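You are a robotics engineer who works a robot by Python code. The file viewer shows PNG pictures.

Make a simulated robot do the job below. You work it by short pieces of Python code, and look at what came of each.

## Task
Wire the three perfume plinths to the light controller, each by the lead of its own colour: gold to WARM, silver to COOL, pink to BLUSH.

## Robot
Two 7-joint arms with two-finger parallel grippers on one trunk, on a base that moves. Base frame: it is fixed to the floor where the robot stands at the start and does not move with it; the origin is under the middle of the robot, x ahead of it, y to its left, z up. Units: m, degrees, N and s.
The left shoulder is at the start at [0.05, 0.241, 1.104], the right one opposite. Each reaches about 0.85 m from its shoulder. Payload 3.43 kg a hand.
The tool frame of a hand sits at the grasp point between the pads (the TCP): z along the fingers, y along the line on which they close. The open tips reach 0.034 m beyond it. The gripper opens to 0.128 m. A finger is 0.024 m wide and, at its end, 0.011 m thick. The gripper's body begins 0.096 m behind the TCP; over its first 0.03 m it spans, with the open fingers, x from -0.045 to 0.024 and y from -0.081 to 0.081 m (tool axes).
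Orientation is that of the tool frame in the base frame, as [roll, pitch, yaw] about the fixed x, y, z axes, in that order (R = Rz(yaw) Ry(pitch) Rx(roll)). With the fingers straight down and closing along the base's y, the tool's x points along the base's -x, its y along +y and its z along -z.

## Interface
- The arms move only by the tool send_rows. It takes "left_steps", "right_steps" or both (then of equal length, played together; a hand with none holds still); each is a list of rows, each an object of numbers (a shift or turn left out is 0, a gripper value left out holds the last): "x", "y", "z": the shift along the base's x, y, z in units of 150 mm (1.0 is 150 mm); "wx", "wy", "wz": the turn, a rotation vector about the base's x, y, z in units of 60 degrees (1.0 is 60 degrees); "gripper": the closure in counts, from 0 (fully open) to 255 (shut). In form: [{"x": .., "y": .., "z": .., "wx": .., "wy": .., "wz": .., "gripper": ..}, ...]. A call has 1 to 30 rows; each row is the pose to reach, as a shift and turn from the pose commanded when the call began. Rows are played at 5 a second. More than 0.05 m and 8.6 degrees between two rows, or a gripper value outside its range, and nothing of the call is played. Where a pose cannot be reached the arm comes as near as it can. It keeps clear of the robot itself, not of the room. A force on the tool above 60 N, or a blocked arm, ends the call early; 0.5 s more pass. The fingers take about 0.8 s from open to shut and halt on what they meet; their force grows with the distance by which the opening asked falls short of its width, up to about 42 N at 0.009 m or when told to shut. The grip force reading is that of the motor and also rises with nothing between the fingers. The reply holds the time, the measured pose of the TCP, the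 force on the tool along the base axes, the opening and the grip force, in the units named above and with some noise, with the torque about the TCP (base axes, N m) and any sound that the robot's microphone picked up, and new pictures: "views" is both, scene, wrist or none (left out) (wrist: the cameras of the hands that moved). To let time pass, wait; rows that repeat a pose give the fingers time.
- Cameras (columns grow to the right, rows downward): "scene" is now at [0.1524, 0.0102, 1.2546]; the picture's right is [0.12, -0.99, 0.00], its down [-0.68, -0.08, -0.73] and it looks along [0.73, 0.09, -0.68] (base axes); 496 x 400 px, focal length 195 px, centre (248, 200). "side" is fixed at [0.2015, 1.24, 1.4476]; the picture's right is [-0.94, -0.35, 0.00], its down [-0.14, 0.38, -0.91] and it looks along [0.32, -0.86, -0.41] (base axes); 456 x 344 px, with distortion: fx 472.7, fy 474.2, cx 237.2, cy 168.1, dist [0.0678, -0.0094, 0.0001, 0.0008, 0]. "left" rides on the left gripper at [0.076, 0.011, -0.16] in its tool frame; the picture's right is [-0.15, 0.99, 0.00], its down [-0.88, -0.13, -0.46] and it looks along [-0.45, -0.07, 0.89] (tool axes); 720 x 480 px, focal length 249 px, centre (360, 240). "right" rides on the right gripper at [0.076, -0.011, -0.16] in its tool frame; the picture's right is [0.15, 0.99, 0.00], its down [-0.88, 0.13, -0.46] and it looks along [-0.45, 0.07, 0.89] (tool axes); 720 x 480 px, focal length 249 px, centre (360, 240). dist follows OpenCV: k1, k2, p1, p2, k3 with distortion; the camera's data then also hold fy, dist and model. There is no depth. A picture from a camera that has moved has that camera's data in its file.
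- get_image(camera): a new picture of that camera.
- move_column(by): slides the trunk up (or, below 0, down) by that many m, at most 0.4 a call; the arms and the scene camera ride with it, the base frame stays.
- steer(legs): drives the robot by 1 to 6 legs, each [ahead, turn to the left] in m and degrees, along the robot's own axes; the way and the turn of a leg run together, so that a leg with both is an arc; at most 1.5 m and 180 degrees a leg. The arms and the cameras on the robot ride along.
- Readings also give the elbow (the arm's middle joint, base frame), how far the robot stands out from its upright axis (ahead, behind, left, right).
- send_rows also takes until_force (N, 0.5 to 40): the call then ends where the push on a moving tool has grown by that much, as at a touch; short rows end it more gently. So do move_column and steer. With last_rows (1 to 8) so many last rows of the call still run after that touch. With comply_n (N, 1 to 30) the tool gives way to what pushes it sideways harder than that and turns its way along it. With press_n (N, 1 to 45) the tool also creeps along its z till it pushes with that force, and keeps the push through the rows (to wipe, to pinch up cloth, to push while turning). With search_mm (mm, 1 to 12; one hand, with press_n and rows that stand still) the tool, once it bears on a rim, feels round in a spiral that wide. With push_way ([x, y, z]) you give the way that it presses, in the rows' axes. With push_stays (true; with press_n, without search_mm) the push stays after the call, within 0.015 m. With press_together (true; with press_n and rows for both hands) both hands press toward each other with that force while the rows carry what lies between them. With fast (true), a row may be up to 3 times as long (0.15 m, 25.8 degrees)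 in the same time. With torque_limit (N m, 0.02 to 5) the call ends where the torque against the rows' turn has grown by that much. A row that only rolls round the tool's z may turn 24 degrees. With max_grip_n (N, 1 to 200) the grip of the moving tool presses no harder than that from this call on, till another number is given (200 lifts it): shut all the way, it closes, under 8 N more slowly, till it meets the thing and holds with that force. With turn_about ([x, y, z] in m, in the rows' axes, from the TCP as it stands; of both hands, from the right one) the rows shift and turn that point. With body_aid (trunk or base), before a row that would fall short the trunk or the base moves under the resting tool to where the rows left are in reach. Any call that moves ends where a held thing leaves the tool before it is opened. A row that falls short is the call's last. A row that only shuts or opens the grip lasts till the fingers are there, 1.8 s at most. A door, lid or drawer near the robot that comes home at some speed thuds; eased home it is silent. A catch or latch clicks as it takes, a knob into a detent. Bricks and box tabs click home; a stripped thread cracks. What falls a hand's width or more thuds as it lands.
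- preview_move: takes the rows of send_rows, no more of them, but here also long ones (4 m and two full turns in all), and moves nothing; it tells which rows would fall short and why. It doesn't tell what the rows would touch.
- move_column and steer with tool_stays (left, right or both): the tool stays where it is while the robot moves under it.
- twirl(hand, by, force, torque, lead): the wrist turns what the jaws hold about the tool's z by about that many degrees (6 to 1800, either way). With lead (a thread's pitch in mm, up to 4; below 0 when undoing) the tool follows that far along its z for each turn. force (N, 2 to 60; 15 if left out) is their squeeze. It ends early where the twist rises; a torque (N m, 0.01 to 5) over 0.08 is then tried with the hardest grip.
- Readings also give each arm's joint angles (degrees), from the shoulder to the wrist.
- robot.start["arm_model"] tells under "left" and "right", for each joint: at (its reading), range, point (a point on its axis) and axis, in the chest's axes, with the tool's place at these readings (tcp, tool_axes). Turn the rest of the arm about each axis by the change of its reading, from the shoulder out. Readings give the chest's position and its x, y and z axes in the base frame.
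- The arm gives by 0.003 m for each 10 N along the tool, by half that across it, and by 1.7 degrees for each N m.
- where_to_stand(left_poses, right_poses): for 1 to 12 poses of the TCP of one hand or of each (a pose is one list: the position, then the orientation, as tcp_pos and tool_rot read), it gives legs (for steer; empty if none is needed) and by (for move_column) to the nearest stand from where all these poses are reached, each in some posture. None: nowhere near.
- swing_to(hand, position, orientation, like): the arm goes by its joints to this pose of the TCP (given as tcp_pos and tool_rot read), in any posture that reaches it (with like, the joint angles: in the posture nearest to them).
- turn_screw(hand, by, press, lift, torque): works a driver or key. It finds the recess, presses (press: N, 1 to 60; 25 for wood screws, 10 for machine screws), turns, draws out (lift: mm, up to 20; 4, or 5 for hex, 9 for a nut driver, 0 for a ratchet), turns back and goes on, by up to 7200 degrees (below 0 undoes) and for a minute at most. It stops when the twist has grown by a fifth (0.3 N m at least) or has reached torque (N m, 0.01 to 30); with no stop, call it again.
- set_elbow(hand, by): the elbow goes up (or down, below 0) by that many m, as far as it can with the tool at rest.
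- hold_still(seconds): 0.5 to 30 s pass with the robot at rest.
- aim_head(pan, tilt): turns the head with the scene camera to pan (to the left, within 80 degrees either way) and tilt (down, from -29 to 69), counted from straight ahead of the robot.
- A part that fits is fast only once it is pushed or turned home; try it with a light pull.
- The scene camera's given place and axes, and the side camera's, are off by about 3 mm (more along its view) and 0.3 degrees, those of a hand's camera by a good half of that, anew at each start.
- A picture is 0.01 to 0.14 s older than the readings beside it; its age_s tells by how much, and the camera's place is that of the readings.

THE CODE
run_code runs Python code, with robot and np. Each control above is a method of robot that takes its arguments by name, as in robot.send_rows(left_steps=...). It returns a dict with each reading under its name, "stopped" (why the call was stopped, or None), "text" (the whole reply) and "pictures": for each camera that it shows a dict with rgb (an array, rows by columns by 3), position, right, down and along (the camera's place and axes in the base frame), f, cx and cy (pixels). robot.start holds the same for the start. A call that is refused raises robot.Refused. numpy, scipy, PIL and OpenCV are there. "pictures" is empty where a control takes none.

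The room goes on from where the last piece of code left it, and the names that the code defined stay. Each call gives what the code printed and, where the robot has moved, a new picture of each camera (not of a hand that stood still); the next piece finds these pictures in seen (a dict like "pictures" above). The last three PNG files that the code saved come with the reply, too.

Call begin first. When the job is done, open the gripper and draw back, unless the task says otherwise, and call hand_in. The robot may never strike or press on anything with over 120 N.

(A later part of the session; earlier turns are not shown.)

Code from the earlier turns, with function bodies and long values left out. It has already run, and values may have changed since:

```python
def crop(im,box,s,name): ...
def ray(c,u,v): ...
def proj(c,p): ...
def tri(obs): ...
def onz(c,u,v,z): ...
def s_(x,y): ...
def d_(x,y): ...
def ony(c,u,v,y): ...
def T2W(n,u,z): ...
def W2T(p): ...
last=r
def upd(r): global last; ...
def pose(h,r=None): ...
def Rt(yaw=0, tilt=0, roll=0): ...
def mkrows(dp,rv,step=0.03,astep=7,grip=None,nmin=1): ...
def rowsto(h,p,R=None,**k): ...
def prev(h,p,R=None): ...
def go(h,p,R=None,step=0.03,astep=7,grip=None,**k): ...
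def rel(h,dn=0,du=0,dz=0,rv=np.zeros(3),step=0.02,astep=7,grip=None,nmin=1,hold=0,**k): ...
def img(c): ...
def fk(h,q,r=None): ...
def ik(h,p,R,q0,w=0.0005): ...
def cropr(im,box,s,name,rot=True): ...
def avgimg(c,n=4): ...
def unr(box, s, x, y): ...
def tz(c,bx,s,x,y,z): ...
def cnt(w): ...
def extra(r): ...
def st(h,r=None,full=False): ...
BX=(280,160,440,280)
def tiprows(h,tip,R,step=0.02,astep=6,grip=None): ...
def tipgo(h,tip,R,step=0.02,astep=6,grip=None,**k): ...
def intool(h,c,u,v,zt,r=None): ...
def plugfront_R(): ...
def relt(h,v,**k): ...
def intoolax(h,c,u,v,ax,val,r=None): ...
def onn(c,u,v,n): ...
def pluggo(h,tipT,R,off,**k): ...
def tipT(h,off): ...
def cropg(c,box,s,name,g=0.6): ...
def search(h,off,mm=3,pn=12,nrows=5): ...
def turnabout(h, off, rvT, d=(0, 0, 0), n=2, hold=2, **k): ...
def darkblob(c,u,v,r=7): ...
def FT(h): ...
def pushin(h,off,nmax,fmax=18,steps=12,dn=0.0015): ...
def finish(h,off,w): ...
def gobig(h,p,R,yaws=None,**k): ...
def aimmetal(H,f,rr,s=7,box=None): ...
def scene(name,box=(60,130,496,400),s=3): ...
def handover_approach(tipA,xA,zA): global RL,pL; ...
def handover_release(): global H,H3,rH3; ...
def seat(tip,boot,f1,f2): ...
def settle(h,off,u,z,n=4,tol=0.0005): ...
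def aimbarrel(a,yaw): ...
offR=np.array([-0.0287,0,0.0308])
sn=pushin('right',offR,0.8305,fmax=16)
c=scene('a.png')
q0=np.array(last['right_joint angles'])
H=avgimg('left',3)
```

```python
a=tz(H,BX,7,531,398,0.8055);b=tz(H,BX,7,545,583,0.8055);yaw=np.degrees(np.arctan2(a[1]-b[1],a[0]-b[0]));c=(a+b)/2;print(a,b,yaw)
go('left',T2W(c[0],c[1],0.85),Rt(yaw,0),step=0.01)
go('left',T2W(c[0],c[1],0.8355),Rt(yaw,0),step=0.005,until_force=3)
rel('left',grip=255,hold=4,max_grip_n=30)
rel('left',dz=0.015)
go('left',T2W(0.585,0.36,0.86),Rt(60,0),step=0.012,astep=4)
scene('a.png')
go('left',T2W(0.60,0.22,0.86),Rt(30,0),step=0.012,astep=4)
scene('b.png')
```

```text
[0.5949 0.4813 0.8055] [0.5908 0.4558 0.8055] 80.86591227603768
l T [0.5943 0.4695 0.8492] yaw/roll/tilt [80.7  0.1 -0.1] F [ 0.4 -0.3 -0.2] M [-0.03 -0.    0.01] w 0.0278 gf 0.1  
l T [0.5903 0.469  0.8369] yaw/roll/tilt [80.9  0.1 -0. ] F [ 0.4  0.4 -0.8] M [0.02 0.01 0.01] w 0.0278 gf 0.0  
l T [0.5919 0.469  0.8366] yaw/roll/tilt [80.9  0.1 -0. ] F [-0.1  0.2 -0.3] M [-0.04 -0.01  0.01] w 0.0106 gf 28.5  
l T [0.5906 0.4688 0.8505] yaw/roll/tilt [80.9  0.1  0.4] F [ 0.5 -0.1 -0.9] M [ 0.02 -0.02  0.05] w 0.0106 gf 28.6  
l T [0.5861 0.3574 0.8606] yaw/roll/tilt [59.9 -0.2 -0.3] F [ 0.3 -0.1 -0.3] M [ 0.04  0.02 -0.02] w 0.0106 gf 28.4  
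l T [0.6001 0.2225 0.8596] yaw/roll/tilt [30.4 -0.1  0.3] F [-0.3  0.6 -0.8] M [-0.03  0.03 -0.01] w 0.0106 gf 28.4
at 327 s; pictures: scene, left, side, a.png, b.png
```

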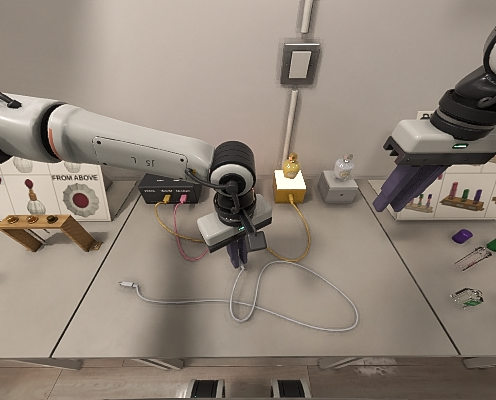

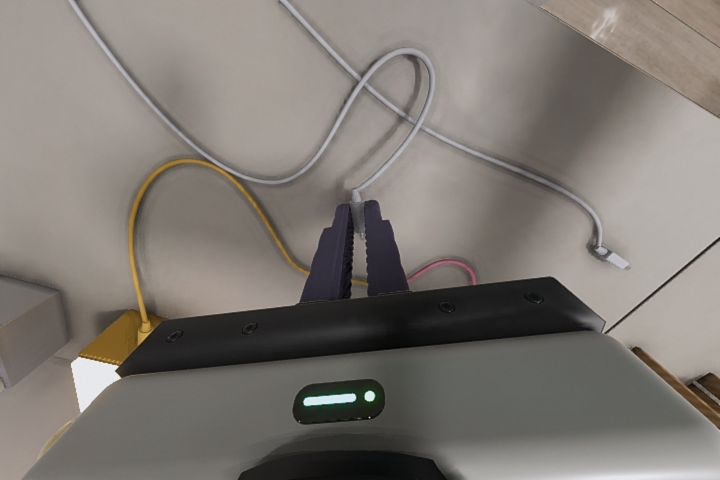

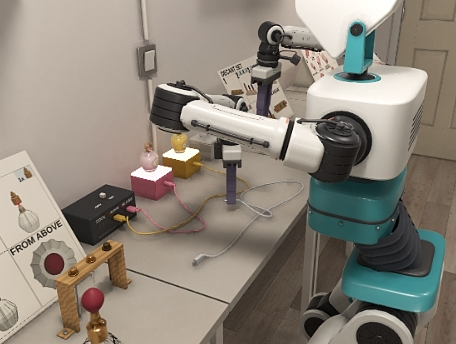

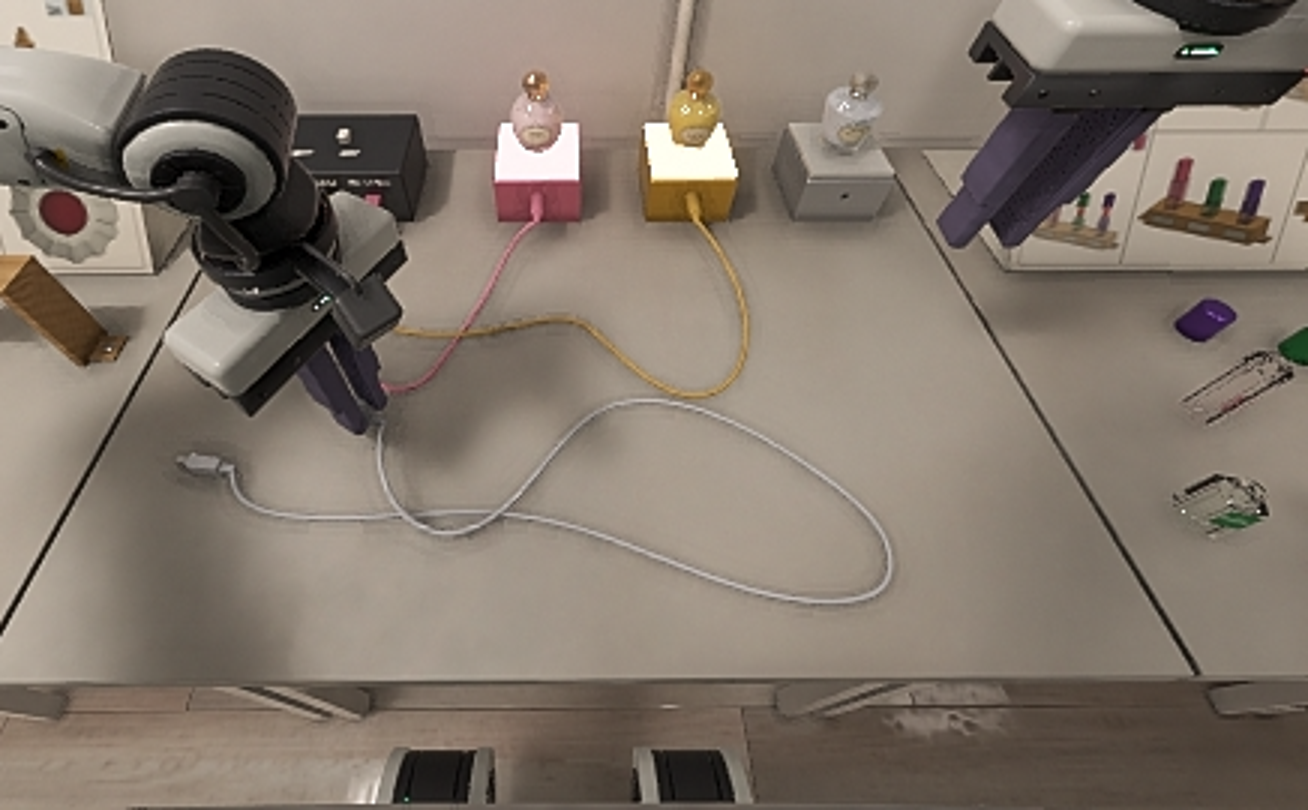

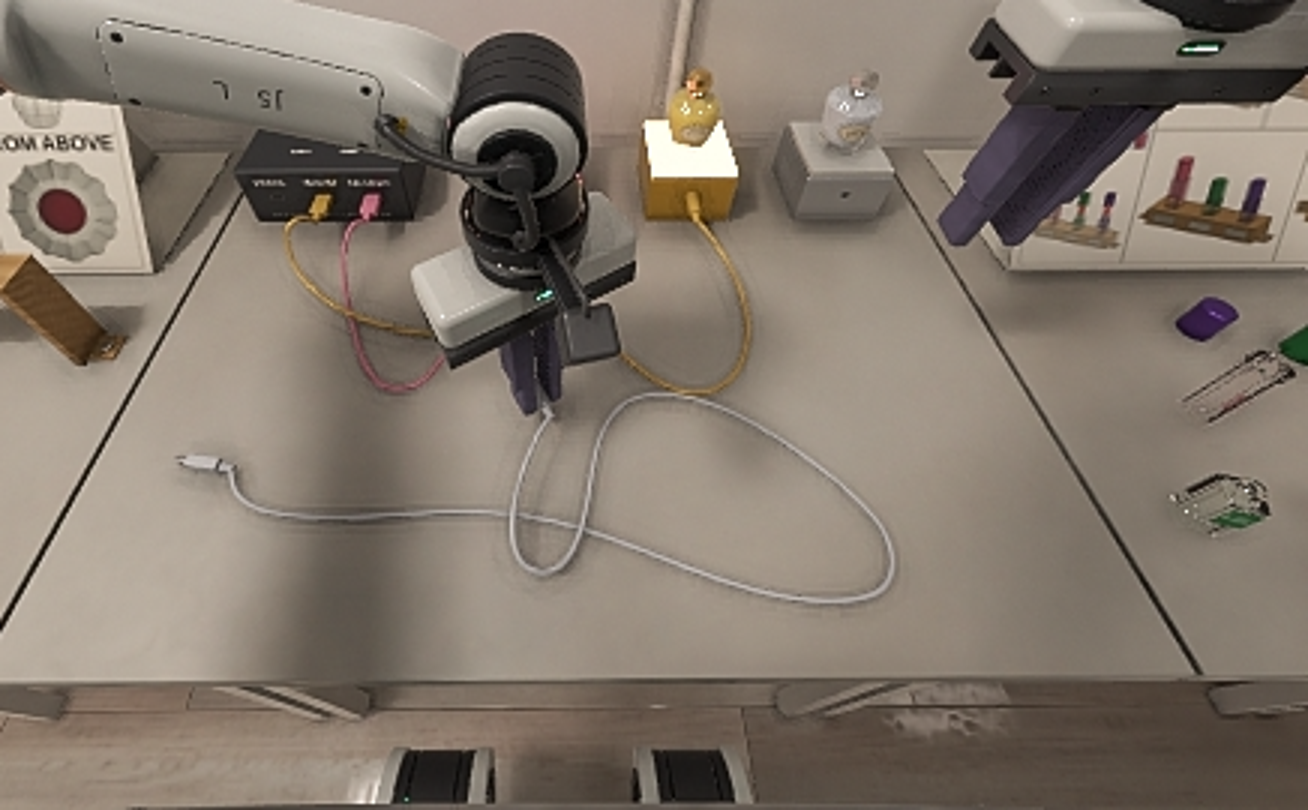

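```python
go('left',T2W(0.605,0.24,0.85),Rt(25,0),step=0.01)
go('left',T2W(0.605,0.24,0.8368),Rt(25,0),step=0.004,until_force=3)
rel('left',grip=cnt(0.035),hold=4)
rel('left',dz=0.06)
go('left',T2W(0.60,0.52,1.0),Rt(0,0))
c=scene('a.png')
go('right',T2W(0.60,0.20,0.97),Rt(25,0),grip=cnt(0.03))
go('right',T2W(0.60,0.235,0.875),Rt(25,0))
H=avgimg('right',3);cropr(H['rgb'],BX,7,'b.png')
```

```text
l T [0.6036 0.2407 0.8514] yaw/roll/tilt [24.8  0.2 -0.3] F [-0.7  0.7 -0.7] M [0.02 0.01 0.  ] w 0.0106 gf 28.3  
l T [0.6069 0.2388 0.835 ] yaw/roll/tilt [24.7  0.1  0.2] F [ 0.  -0.4  1.2] M [0.02 0.01 0.  ] w 0.0106 gf 28.0 STOP stopped in row 4 (left hand): the force on the tool changed by as much as was asked; the commanded pose now li 
l T [0.6069 0.2388 0.835 ] yaw/roll/tilt [24.7  0.1  0.2] F [-0.   0.4 -0.3] M [0.02 0.03 0.  ] w 0.0346 gf 0.1  
l T [0.6061 0.2391 0.8962] yaw/roll/tilt [24.7  0.1  0.2] F [ 0.3 -0.7 -0.4] M [-0.01  0.01  0.01] w 0.0346 gf 0.0  
l T [0.5993 0.5182 0.9997] yaw/roll/tilt [ 0.2 -0.2 -0.2] F [ 0.6  0.1 -0.1] M [ 0.02 -0.03 -0.02] w 0.0346 gf 0.1  
r T [0.6011 0.2002 0.9698] yaw/roll/tilt [25.2 -0.4 -0.1] F [-0.   0.1 -1.1] M [-0.    0.03 -0.02] w 0.0303 gf 0.1  
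r T [0.5975 0.2335 0.8756] yaw/roll/tilt [25.   0.3  0. ] F [ 1.  -0.7  0.2] M [ 0.   -0.03  0.01] w 0.0303 gf 0.0
at 338 s; pictures: scene, right, left, side, a.png, b.png
```

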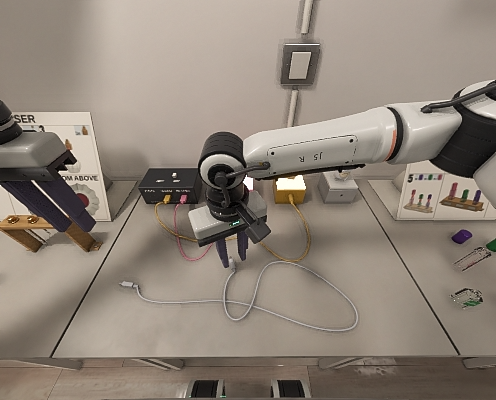

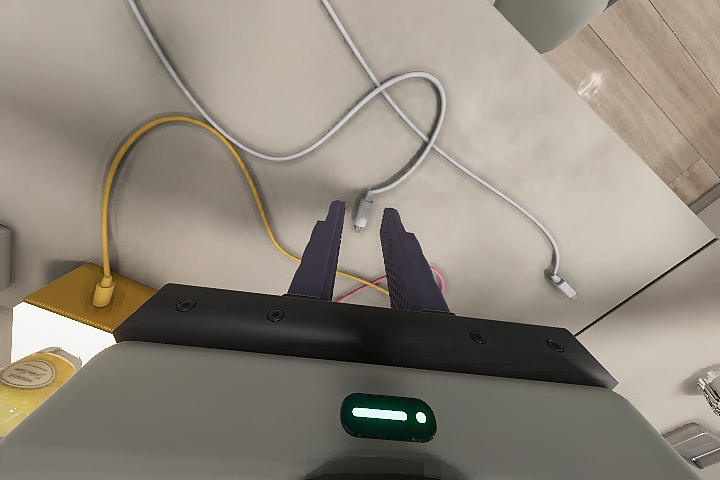

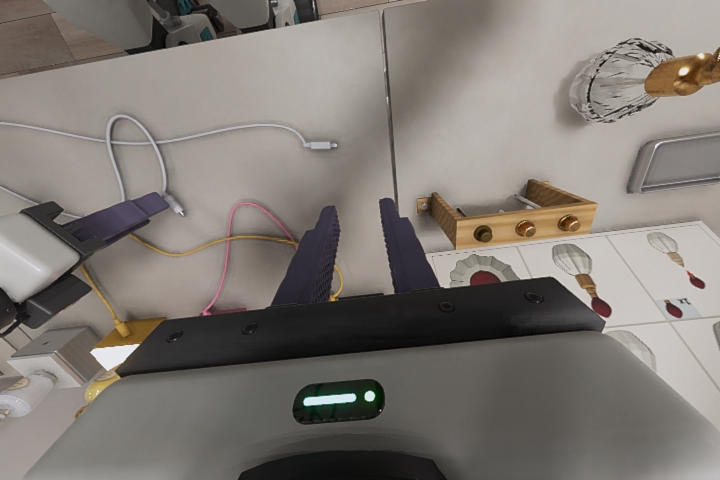

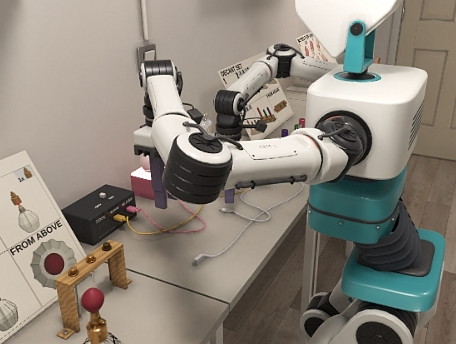

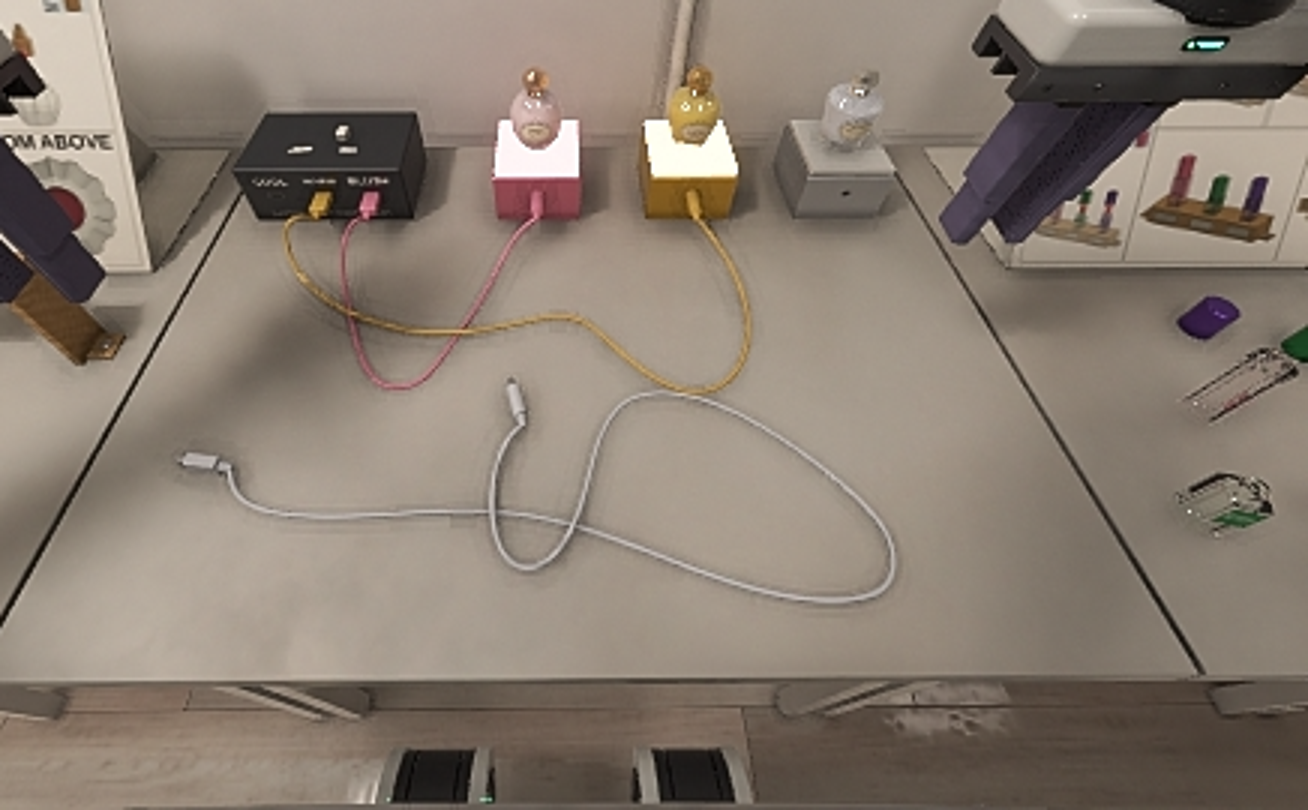

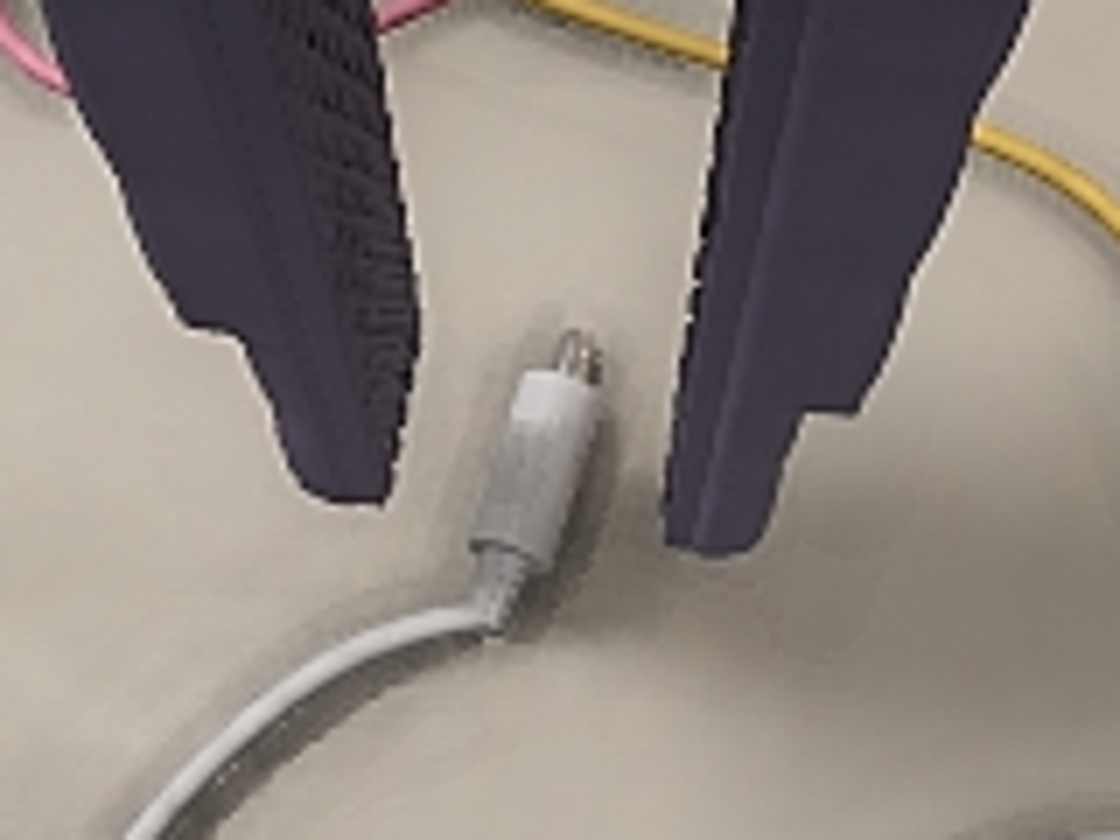

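```python
a=tz(H,BX,7,562,386,0.8055);b=tz(H,BX,7,508,557,0.8055);yaw=np.degrees(np.arctan2(a[1]-b[1],a[0]-b[0]));print(a,b,yaw,np.linalg.norm(a-b))
aimbarrel(a,yaw)
H=avgimg('right',3);cropr(H['rgb'],BX,7,'a.png')
```

```text
[0.6163 0.2463 0.8055] [0.5911 0.2385 0.8055] 17.19854122006587 0.02637953752437673
every row is in reach
r T [0.6013 0.2379 0.8535] yaw/roll/tilt [17.   0.2  2.7] F [0.2 0.2 0.2] M [-0.01 -0.    0.  ] w 0.0303 gf 0.0  
    tip [0.6028 0.2385 0.8195]
r T [0.5995 0.2417 0.837 ] yaw/roll/tilt [17.1  0.   3.3] F [-1.3 -0.   0.2] M [0.01 0.   0.03] w 0.0303 gf 0.2  
    tip [0.6014 0.2422 0.8031]
at 341 s; pictures: scene, right, side, a.png
```

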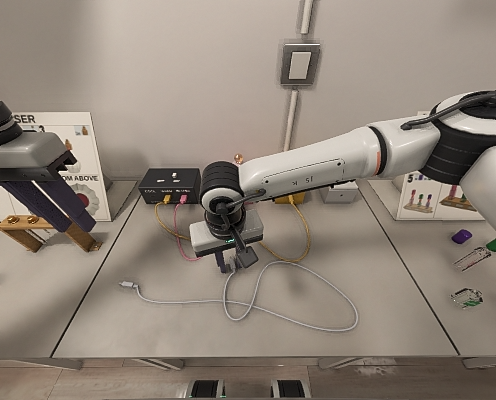

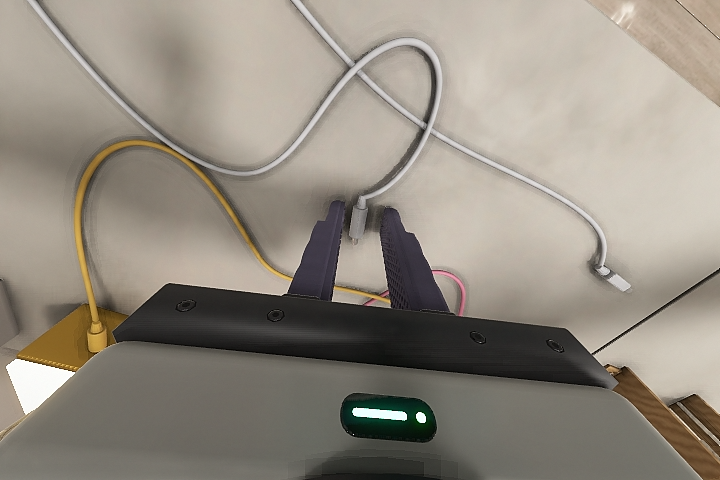

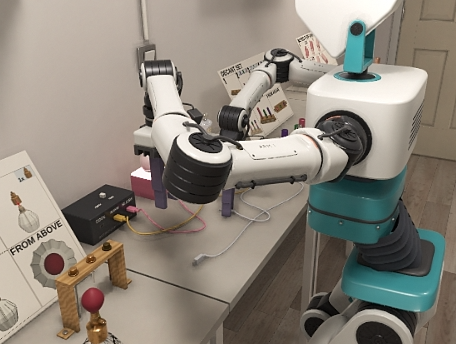

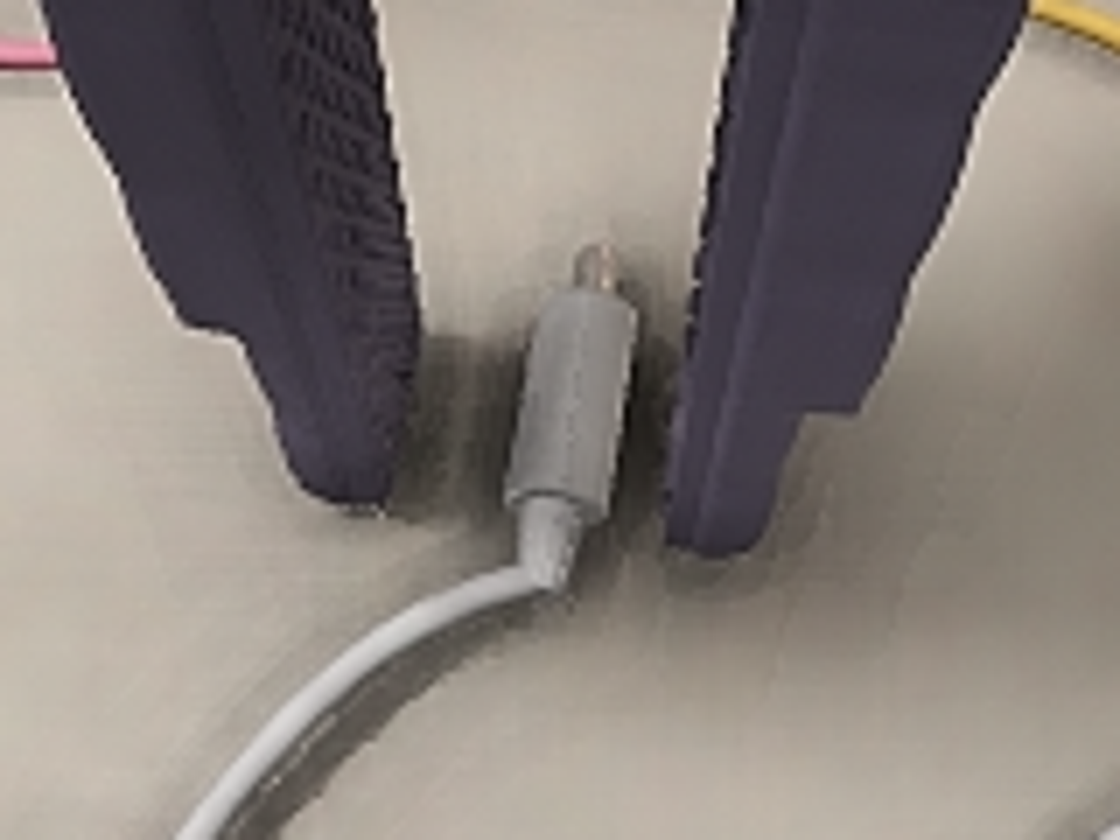

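```python
a=onz(H,*unr(BX,7,588,310),0.8055);p,R=pose('right');o=R.inv().apply(a-p);print(o)
relt('right',[o[0]+0.0185,o[1]-0.002,0.002],step=0.002,until_force=3)
rel('right',grip=255,hold=4,max_grip_n=200)
pg,Rg=pose('right');tiltg=None
H=avgimg('right',3);cropr(H['rgb'],BX,7,'a.png');Hg=H
assert last['right_grip_width']>0.009
go('right',T2W(0.61,0.17,1.02),Rt(10,3),step=0.015)
go('right',T2W(0.63,0.0,1.10),Rt(-10,3),step=0.015)
scene('b.png',(60,60,496,400))
```

```text
[-0.01695311 -0.00127758  0.03252983]
r T [0.5988 0.2381 0.8347] yaw/roll/tilt [17.1  0.1  3.3] F [-0.2 -0.4  1.4] M [-0.05  0.    0.07] w 0.0303 gf 0.1  
r T [0.5988 0.2382 0.8347] yaw/roll/tilt [17.1  0.1  3.3] F [-0.1  0.1  0.1] M [ 0.01 -0.01 -0.03] w 0.0104 gf 42.0  
r T [0.6092 0.1704 1.0212] yaw/roll/tilt [10.1 -0.1  2.9] F [0.4 0.4 0. ] M [ 0.02 -0.01  0.03] w 0.0104 gf 41.7  
r T [ 6.3150e-01 -9.0000e-04  1.0968e+00] yaw/roll/tilt [-10.2   0.    3.2] F [-0.3 -0.  -0.9] M [ 0.03 -0.02  0.03] w 0.0104 gf 42.5
at 350 s; pictures: scene, right, side, a.png, b.png
```

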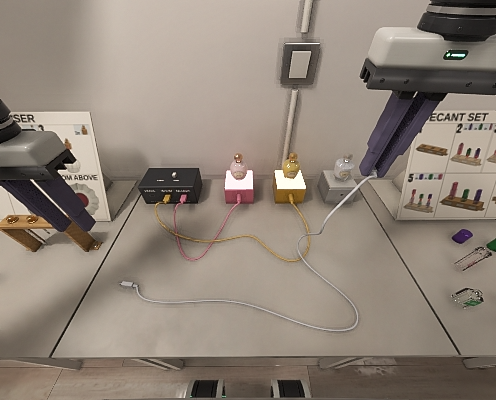

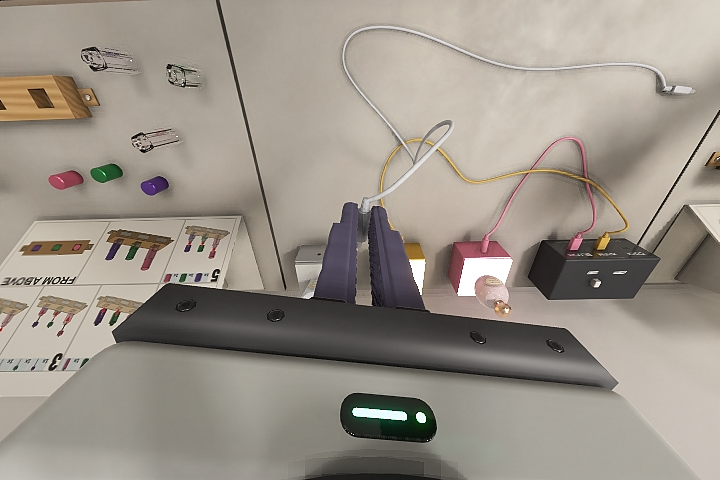

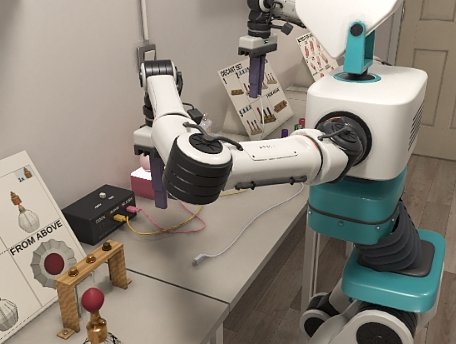

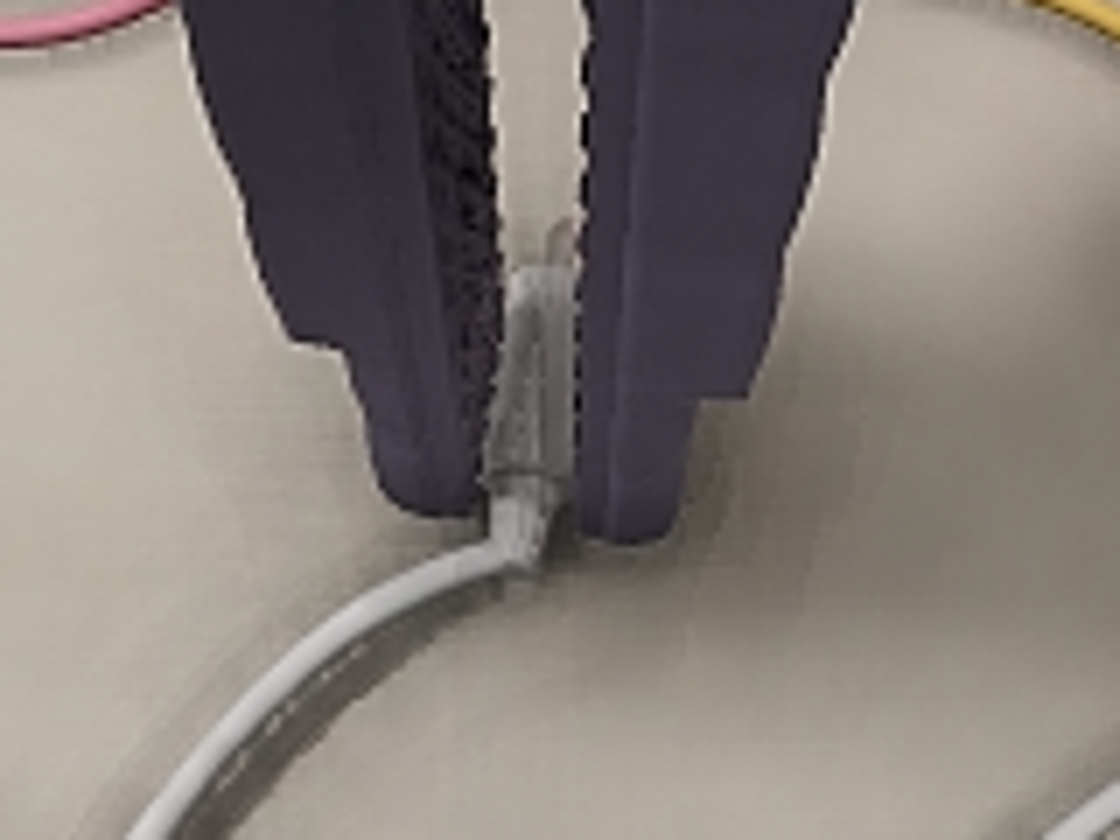

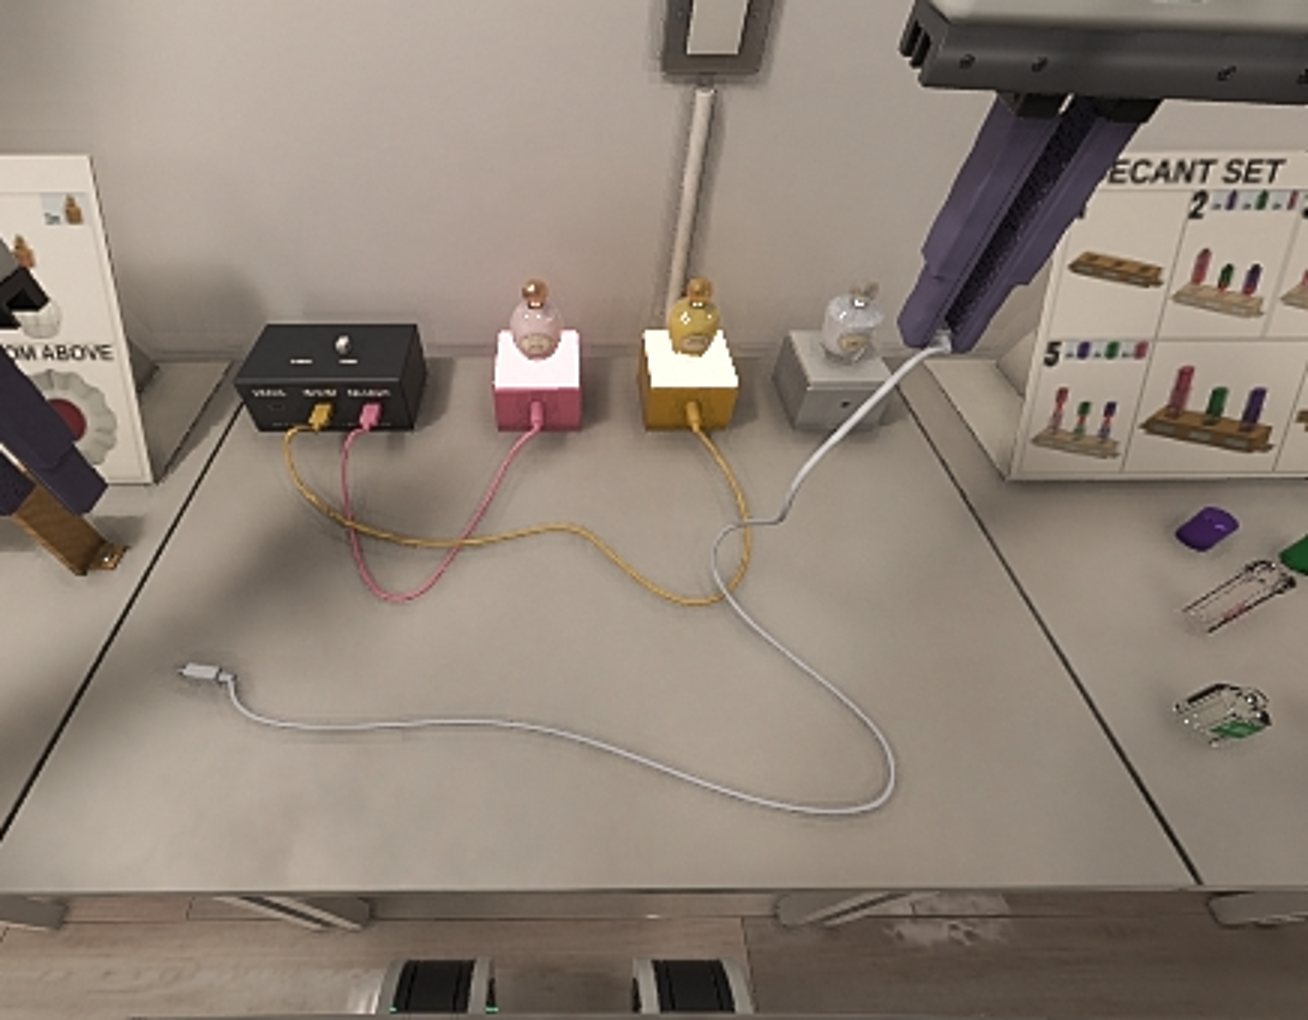

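```python
tw=onz(Hg,*unr(BX,7,572,217),0.8055);o=Rg.inv().apply(tw-pg);print(o)
offR=np.array([-0.0297,0,0.0308]);RB=Rt(0,3.2)
go('right',T2W(0.70,-0.10,1.03),RB,step=0.015)
go('right',T2W(0.735,-0.10,0.90),RB,step=0.015)
scene('a.png')
st('right',full=True)
pluggo('right',(0.79,-0.094,0.8393),RB,offR,step=0.012);print(tipT('right',offR))
pluggo('right',(0.811,-0.094,0.8393),RB,offR,step=0.004,until_force=2);print(tipT('right',offR))
H=avgimg('right',4);cropg(H,(330,220,390,270),18,'b.png',0.8)
```

```text
[-0.02810794  0.00153246  0.03087191]
r T [ 0.6976 -0.1002  1.0298] yaw/roll/tilt [ 0.3 -0.1  3.3] F [-0.4  1.2 -0.2] M [-0.02 -0.03 -0.01] w 0.0104 gf 42.3  
r T [ 0.7353 -0.0975  0.9008] yaw/roll/tilt [-0.1 -0.1  3.2] F [ 0.2  0.7 -0.1] M [ 0.    0.   -0.02] w 0.0104 gf 42.1  
r T [ 0.7353 -0.0975  0.9008] yaw/roll/tilt [-0.1 -0.1  3.2] F [ 0.2  0.7 -0.1] M [ 0.    0.   -0.02] w 0.0104 gf 42.1  q [ 101.   52. -101.   92.  -86.   85. -141.] elb [ 0.48 -0.27  1.15]
r T [ 0.7585 -0.0958  0.8681] yaw/roll/tilt [-0.2 -0.2  3.2] F [-0.1 -0.5 -0.4] M [ 0.01 -0.03 -0.01] w 0.0104 gf 42.3  
[ 0.7899 -0.0961  0.839 ]
r T [ 0.78   -0.094   0.8688] yaw/roll/tilt [0.3 0.1 3.2] F [0.2 1.6 0.3] M [ 0.   -0.04  0.01] w 0.0104 gf 41.9  
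[ 0.8114 -0.0938  0.8397]
at 357 s; pictures: scene, right, side, a.png, b.png
```

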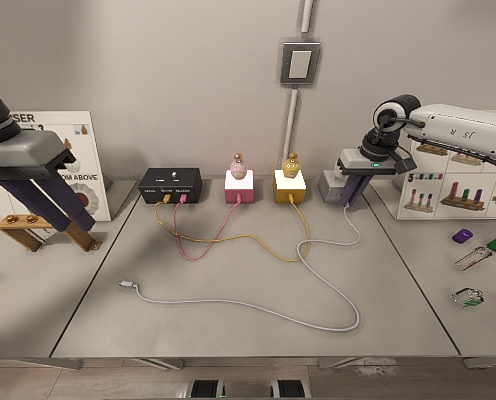

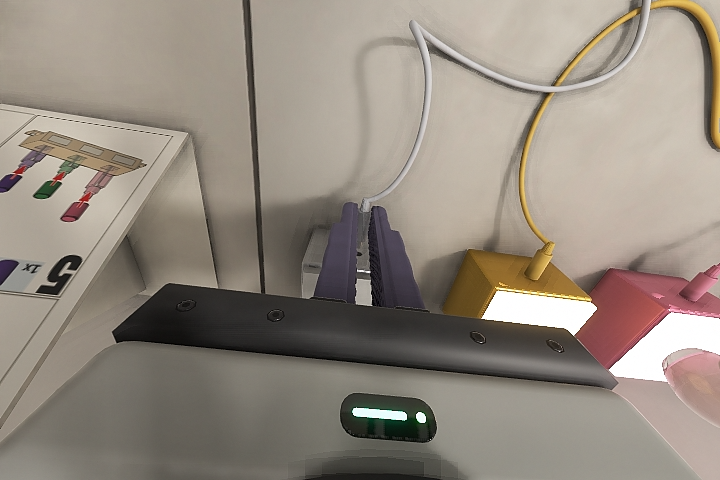

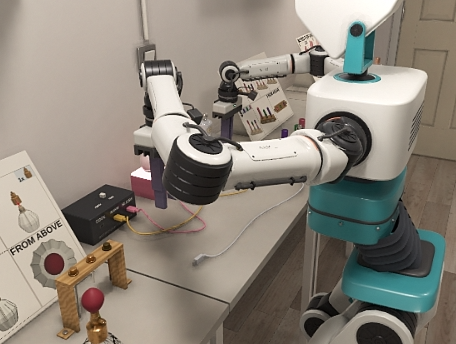

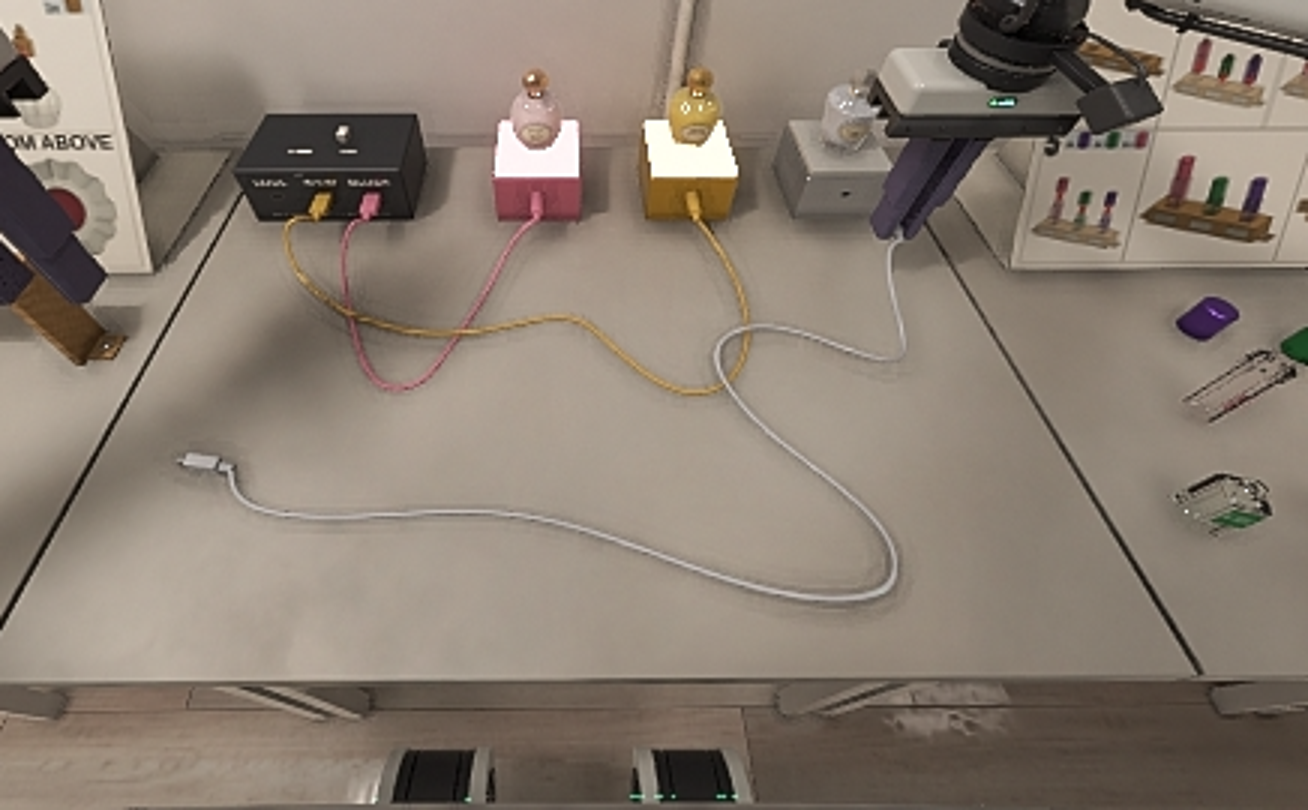

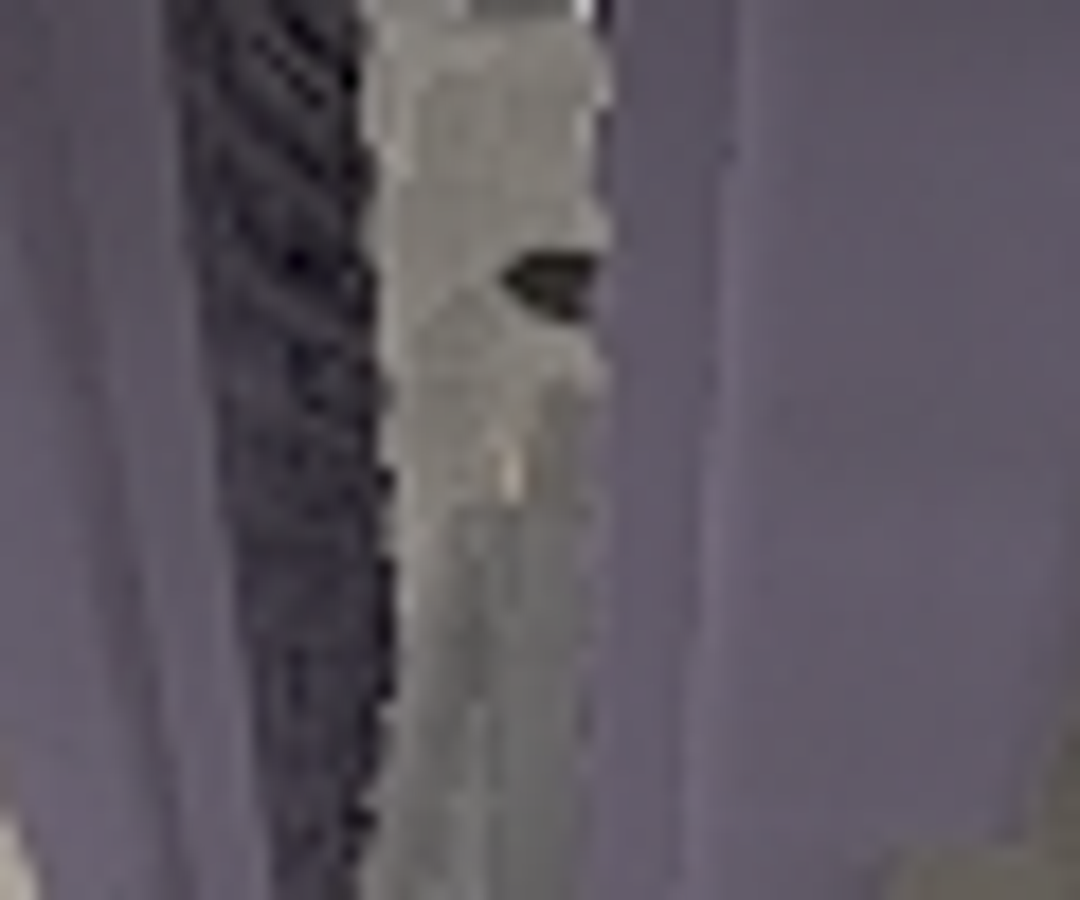

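```python
r=rel('right',dn=0.013,du=0.0006,step=0.001,until_force=3);print(tipT('right',offR))
r=upd(robot.hold_still(seconds=0.6));st('right');print(tipT('right',offR))
H=avgimg('right',4);cropg(H,(330,220,390,270),18,'b.png',0.8)
```

```text
r T [ 0.7881 -0.0932  0.8684] yaw/roll/tilt [0.1 0.1 2.9] F [ 0.1  0.  -1.1] M [-0.    0.01  0.02] w 0.0104 gf 41.9 STOP stopped in row 11 (right hand): the force on the tool changed by as much as was asked; the commanded pose now  
[ 0.8193 -0.0931  0.8391]
r T [ 0.7881 -0.0934  0.8685] yaw/roll/tilt [0.3 0.3 2.8] F [ 0.5  1.8 -2.7] M [0.05 0.08 0.06] w 0.0104 gf 41.6  
[ 0.8193 -0.0931  0.8392]
at 360 s; pictures: scene, right, side, b.png
```

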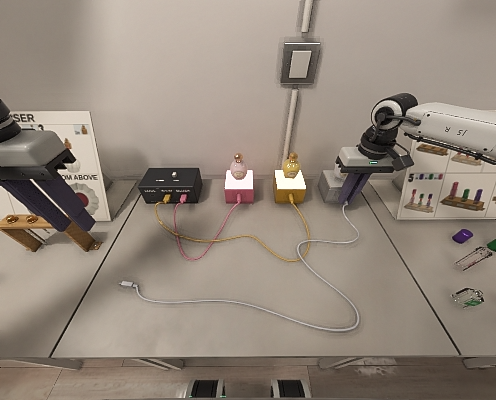

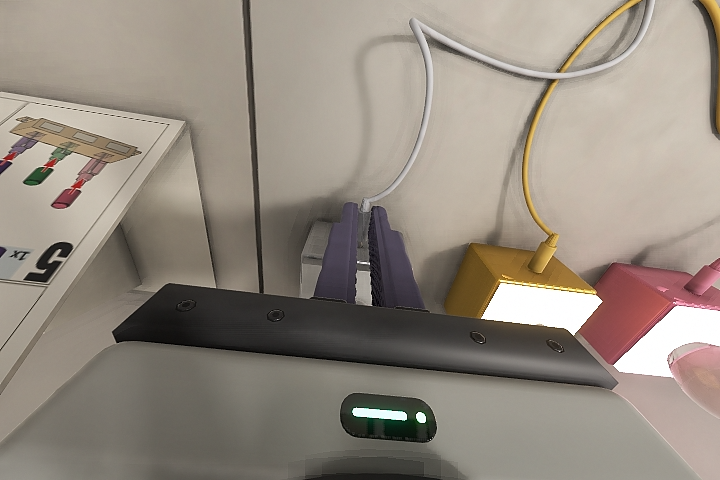

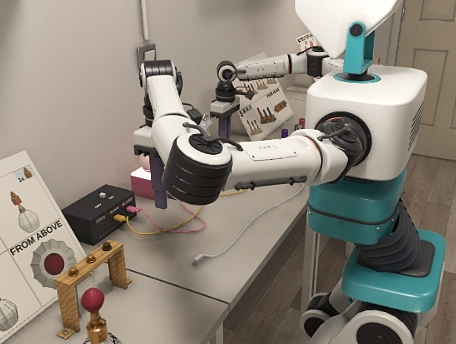

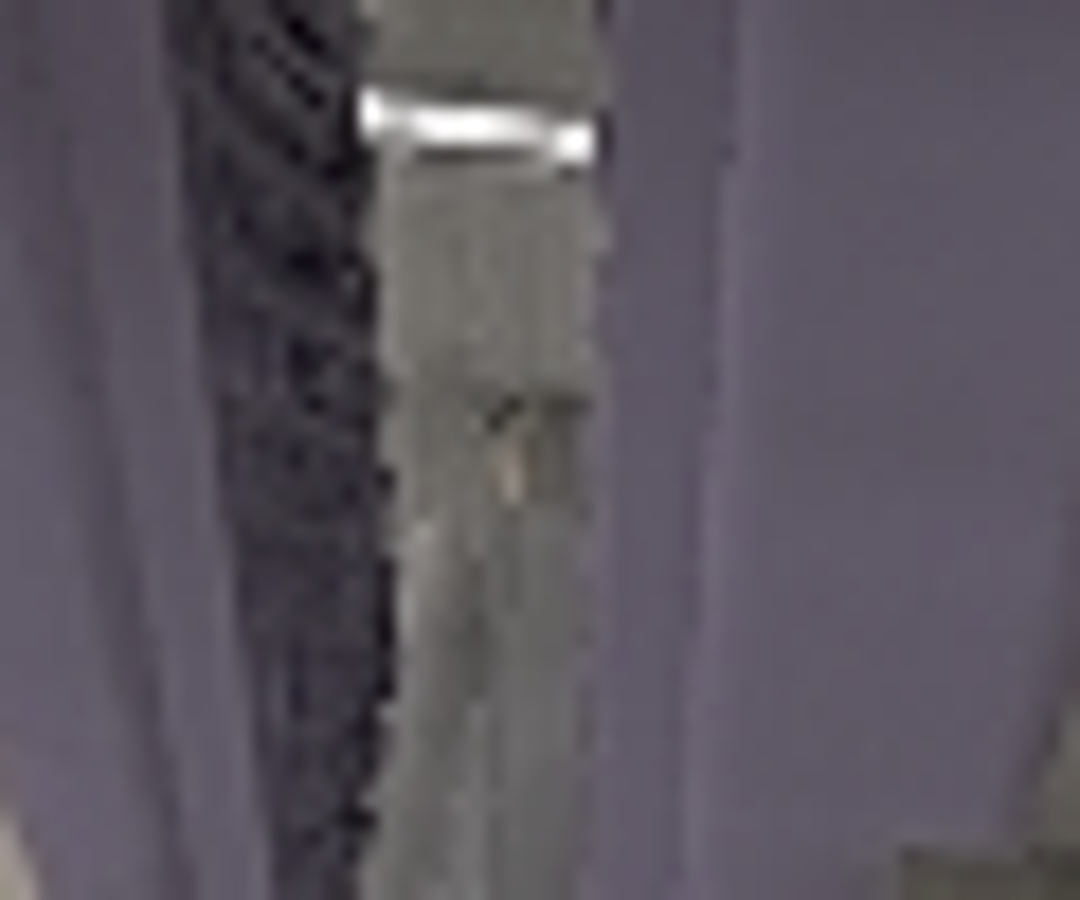

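```python
sn=pushin('right',offR,0.8305,fmax=16);print(sn)
H=avgimg('right',4);cropg(H,(330,220,390,270),18,'a.png',0.8)
```

```text
r T [ 0.7881 -0.0933  0.8684] yaw/roll/tilt [0.2 0.1 2.5] F [-3.3  0.8 -0.5] M [-0.01  0.06  0.  ] w 0.0104 gf 41.6  
    [ 0.8191 -0.0932  0.8389]
r T [ 0.7885 -0.0933  0.8683] yaw/roll/tilt [0.2 0.1 2.7] F [-3.5  1.4 -0.9] M [-0.02  0.07  0.02] w 0.0104 gf 41.6  
    [ 0.8196 -0.0931  0.8389]
r T [ 0.7888 -0.0926  0.8692] yaw/roll/tilt [0.1 0.  2.7] F [-5.4 -2.2  1.6] M [-0.05  0.1   0.01] w 0.0104 gf 41.6  
    [ 0.8199 -0.0925  0.8398]
r T [ 0.7891 -0.0926  0.8693] yaw/roll/tilt [0.3 0.1 2.7] F [-7.4  0.1  1.2] M [ 0.04  0.15 -0.01] w 0.0104 gf 42.2  
    [ 0.8202 -0.0924  0.8399]
r T [ 0.7899 -0.0913  0.8686] yaw/roll/tilt [0.2 0.  2.8] F [-8.2 -0.2  1.2] M [0.03 0.2  0.02] w 0.0104 gf 42.4  
    [ 0.8211 -0.0912  0.8393]
r T [ 0.7921 -0.0937  0.8684] yaw/roll/tilt [0.2 0.1 2.4] F [-11.3   0.9   0. ] M [0.05 0.3  0.03] w 0.0104 gf 42.1  
    [ 0.823  -0.0935  0.8389]
r T [ 0.7922 -0.0936  0.8684] yaw/roll/tilt [ 0.2 -0.   2.4] F [-12.6  -0.7   0.9] M [-0.03  0.32 -0.03] w 0.0104 gf 41.6  
    [ 0.8232 -0.0935  0.8389]
r T [ 0.7952 -0.0926  0.8696] yaw/roll/tilt [0.3 0.1 2.6] F [-9.2  0.   1.2] M [0.02 0.24 0.02] w 0.0104 gf 42.2  
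  >> heard: snap
    [ 0.8263 -0.0923  0.8402]
True
at 368 s; pictures: scene, right, side, a.png
```

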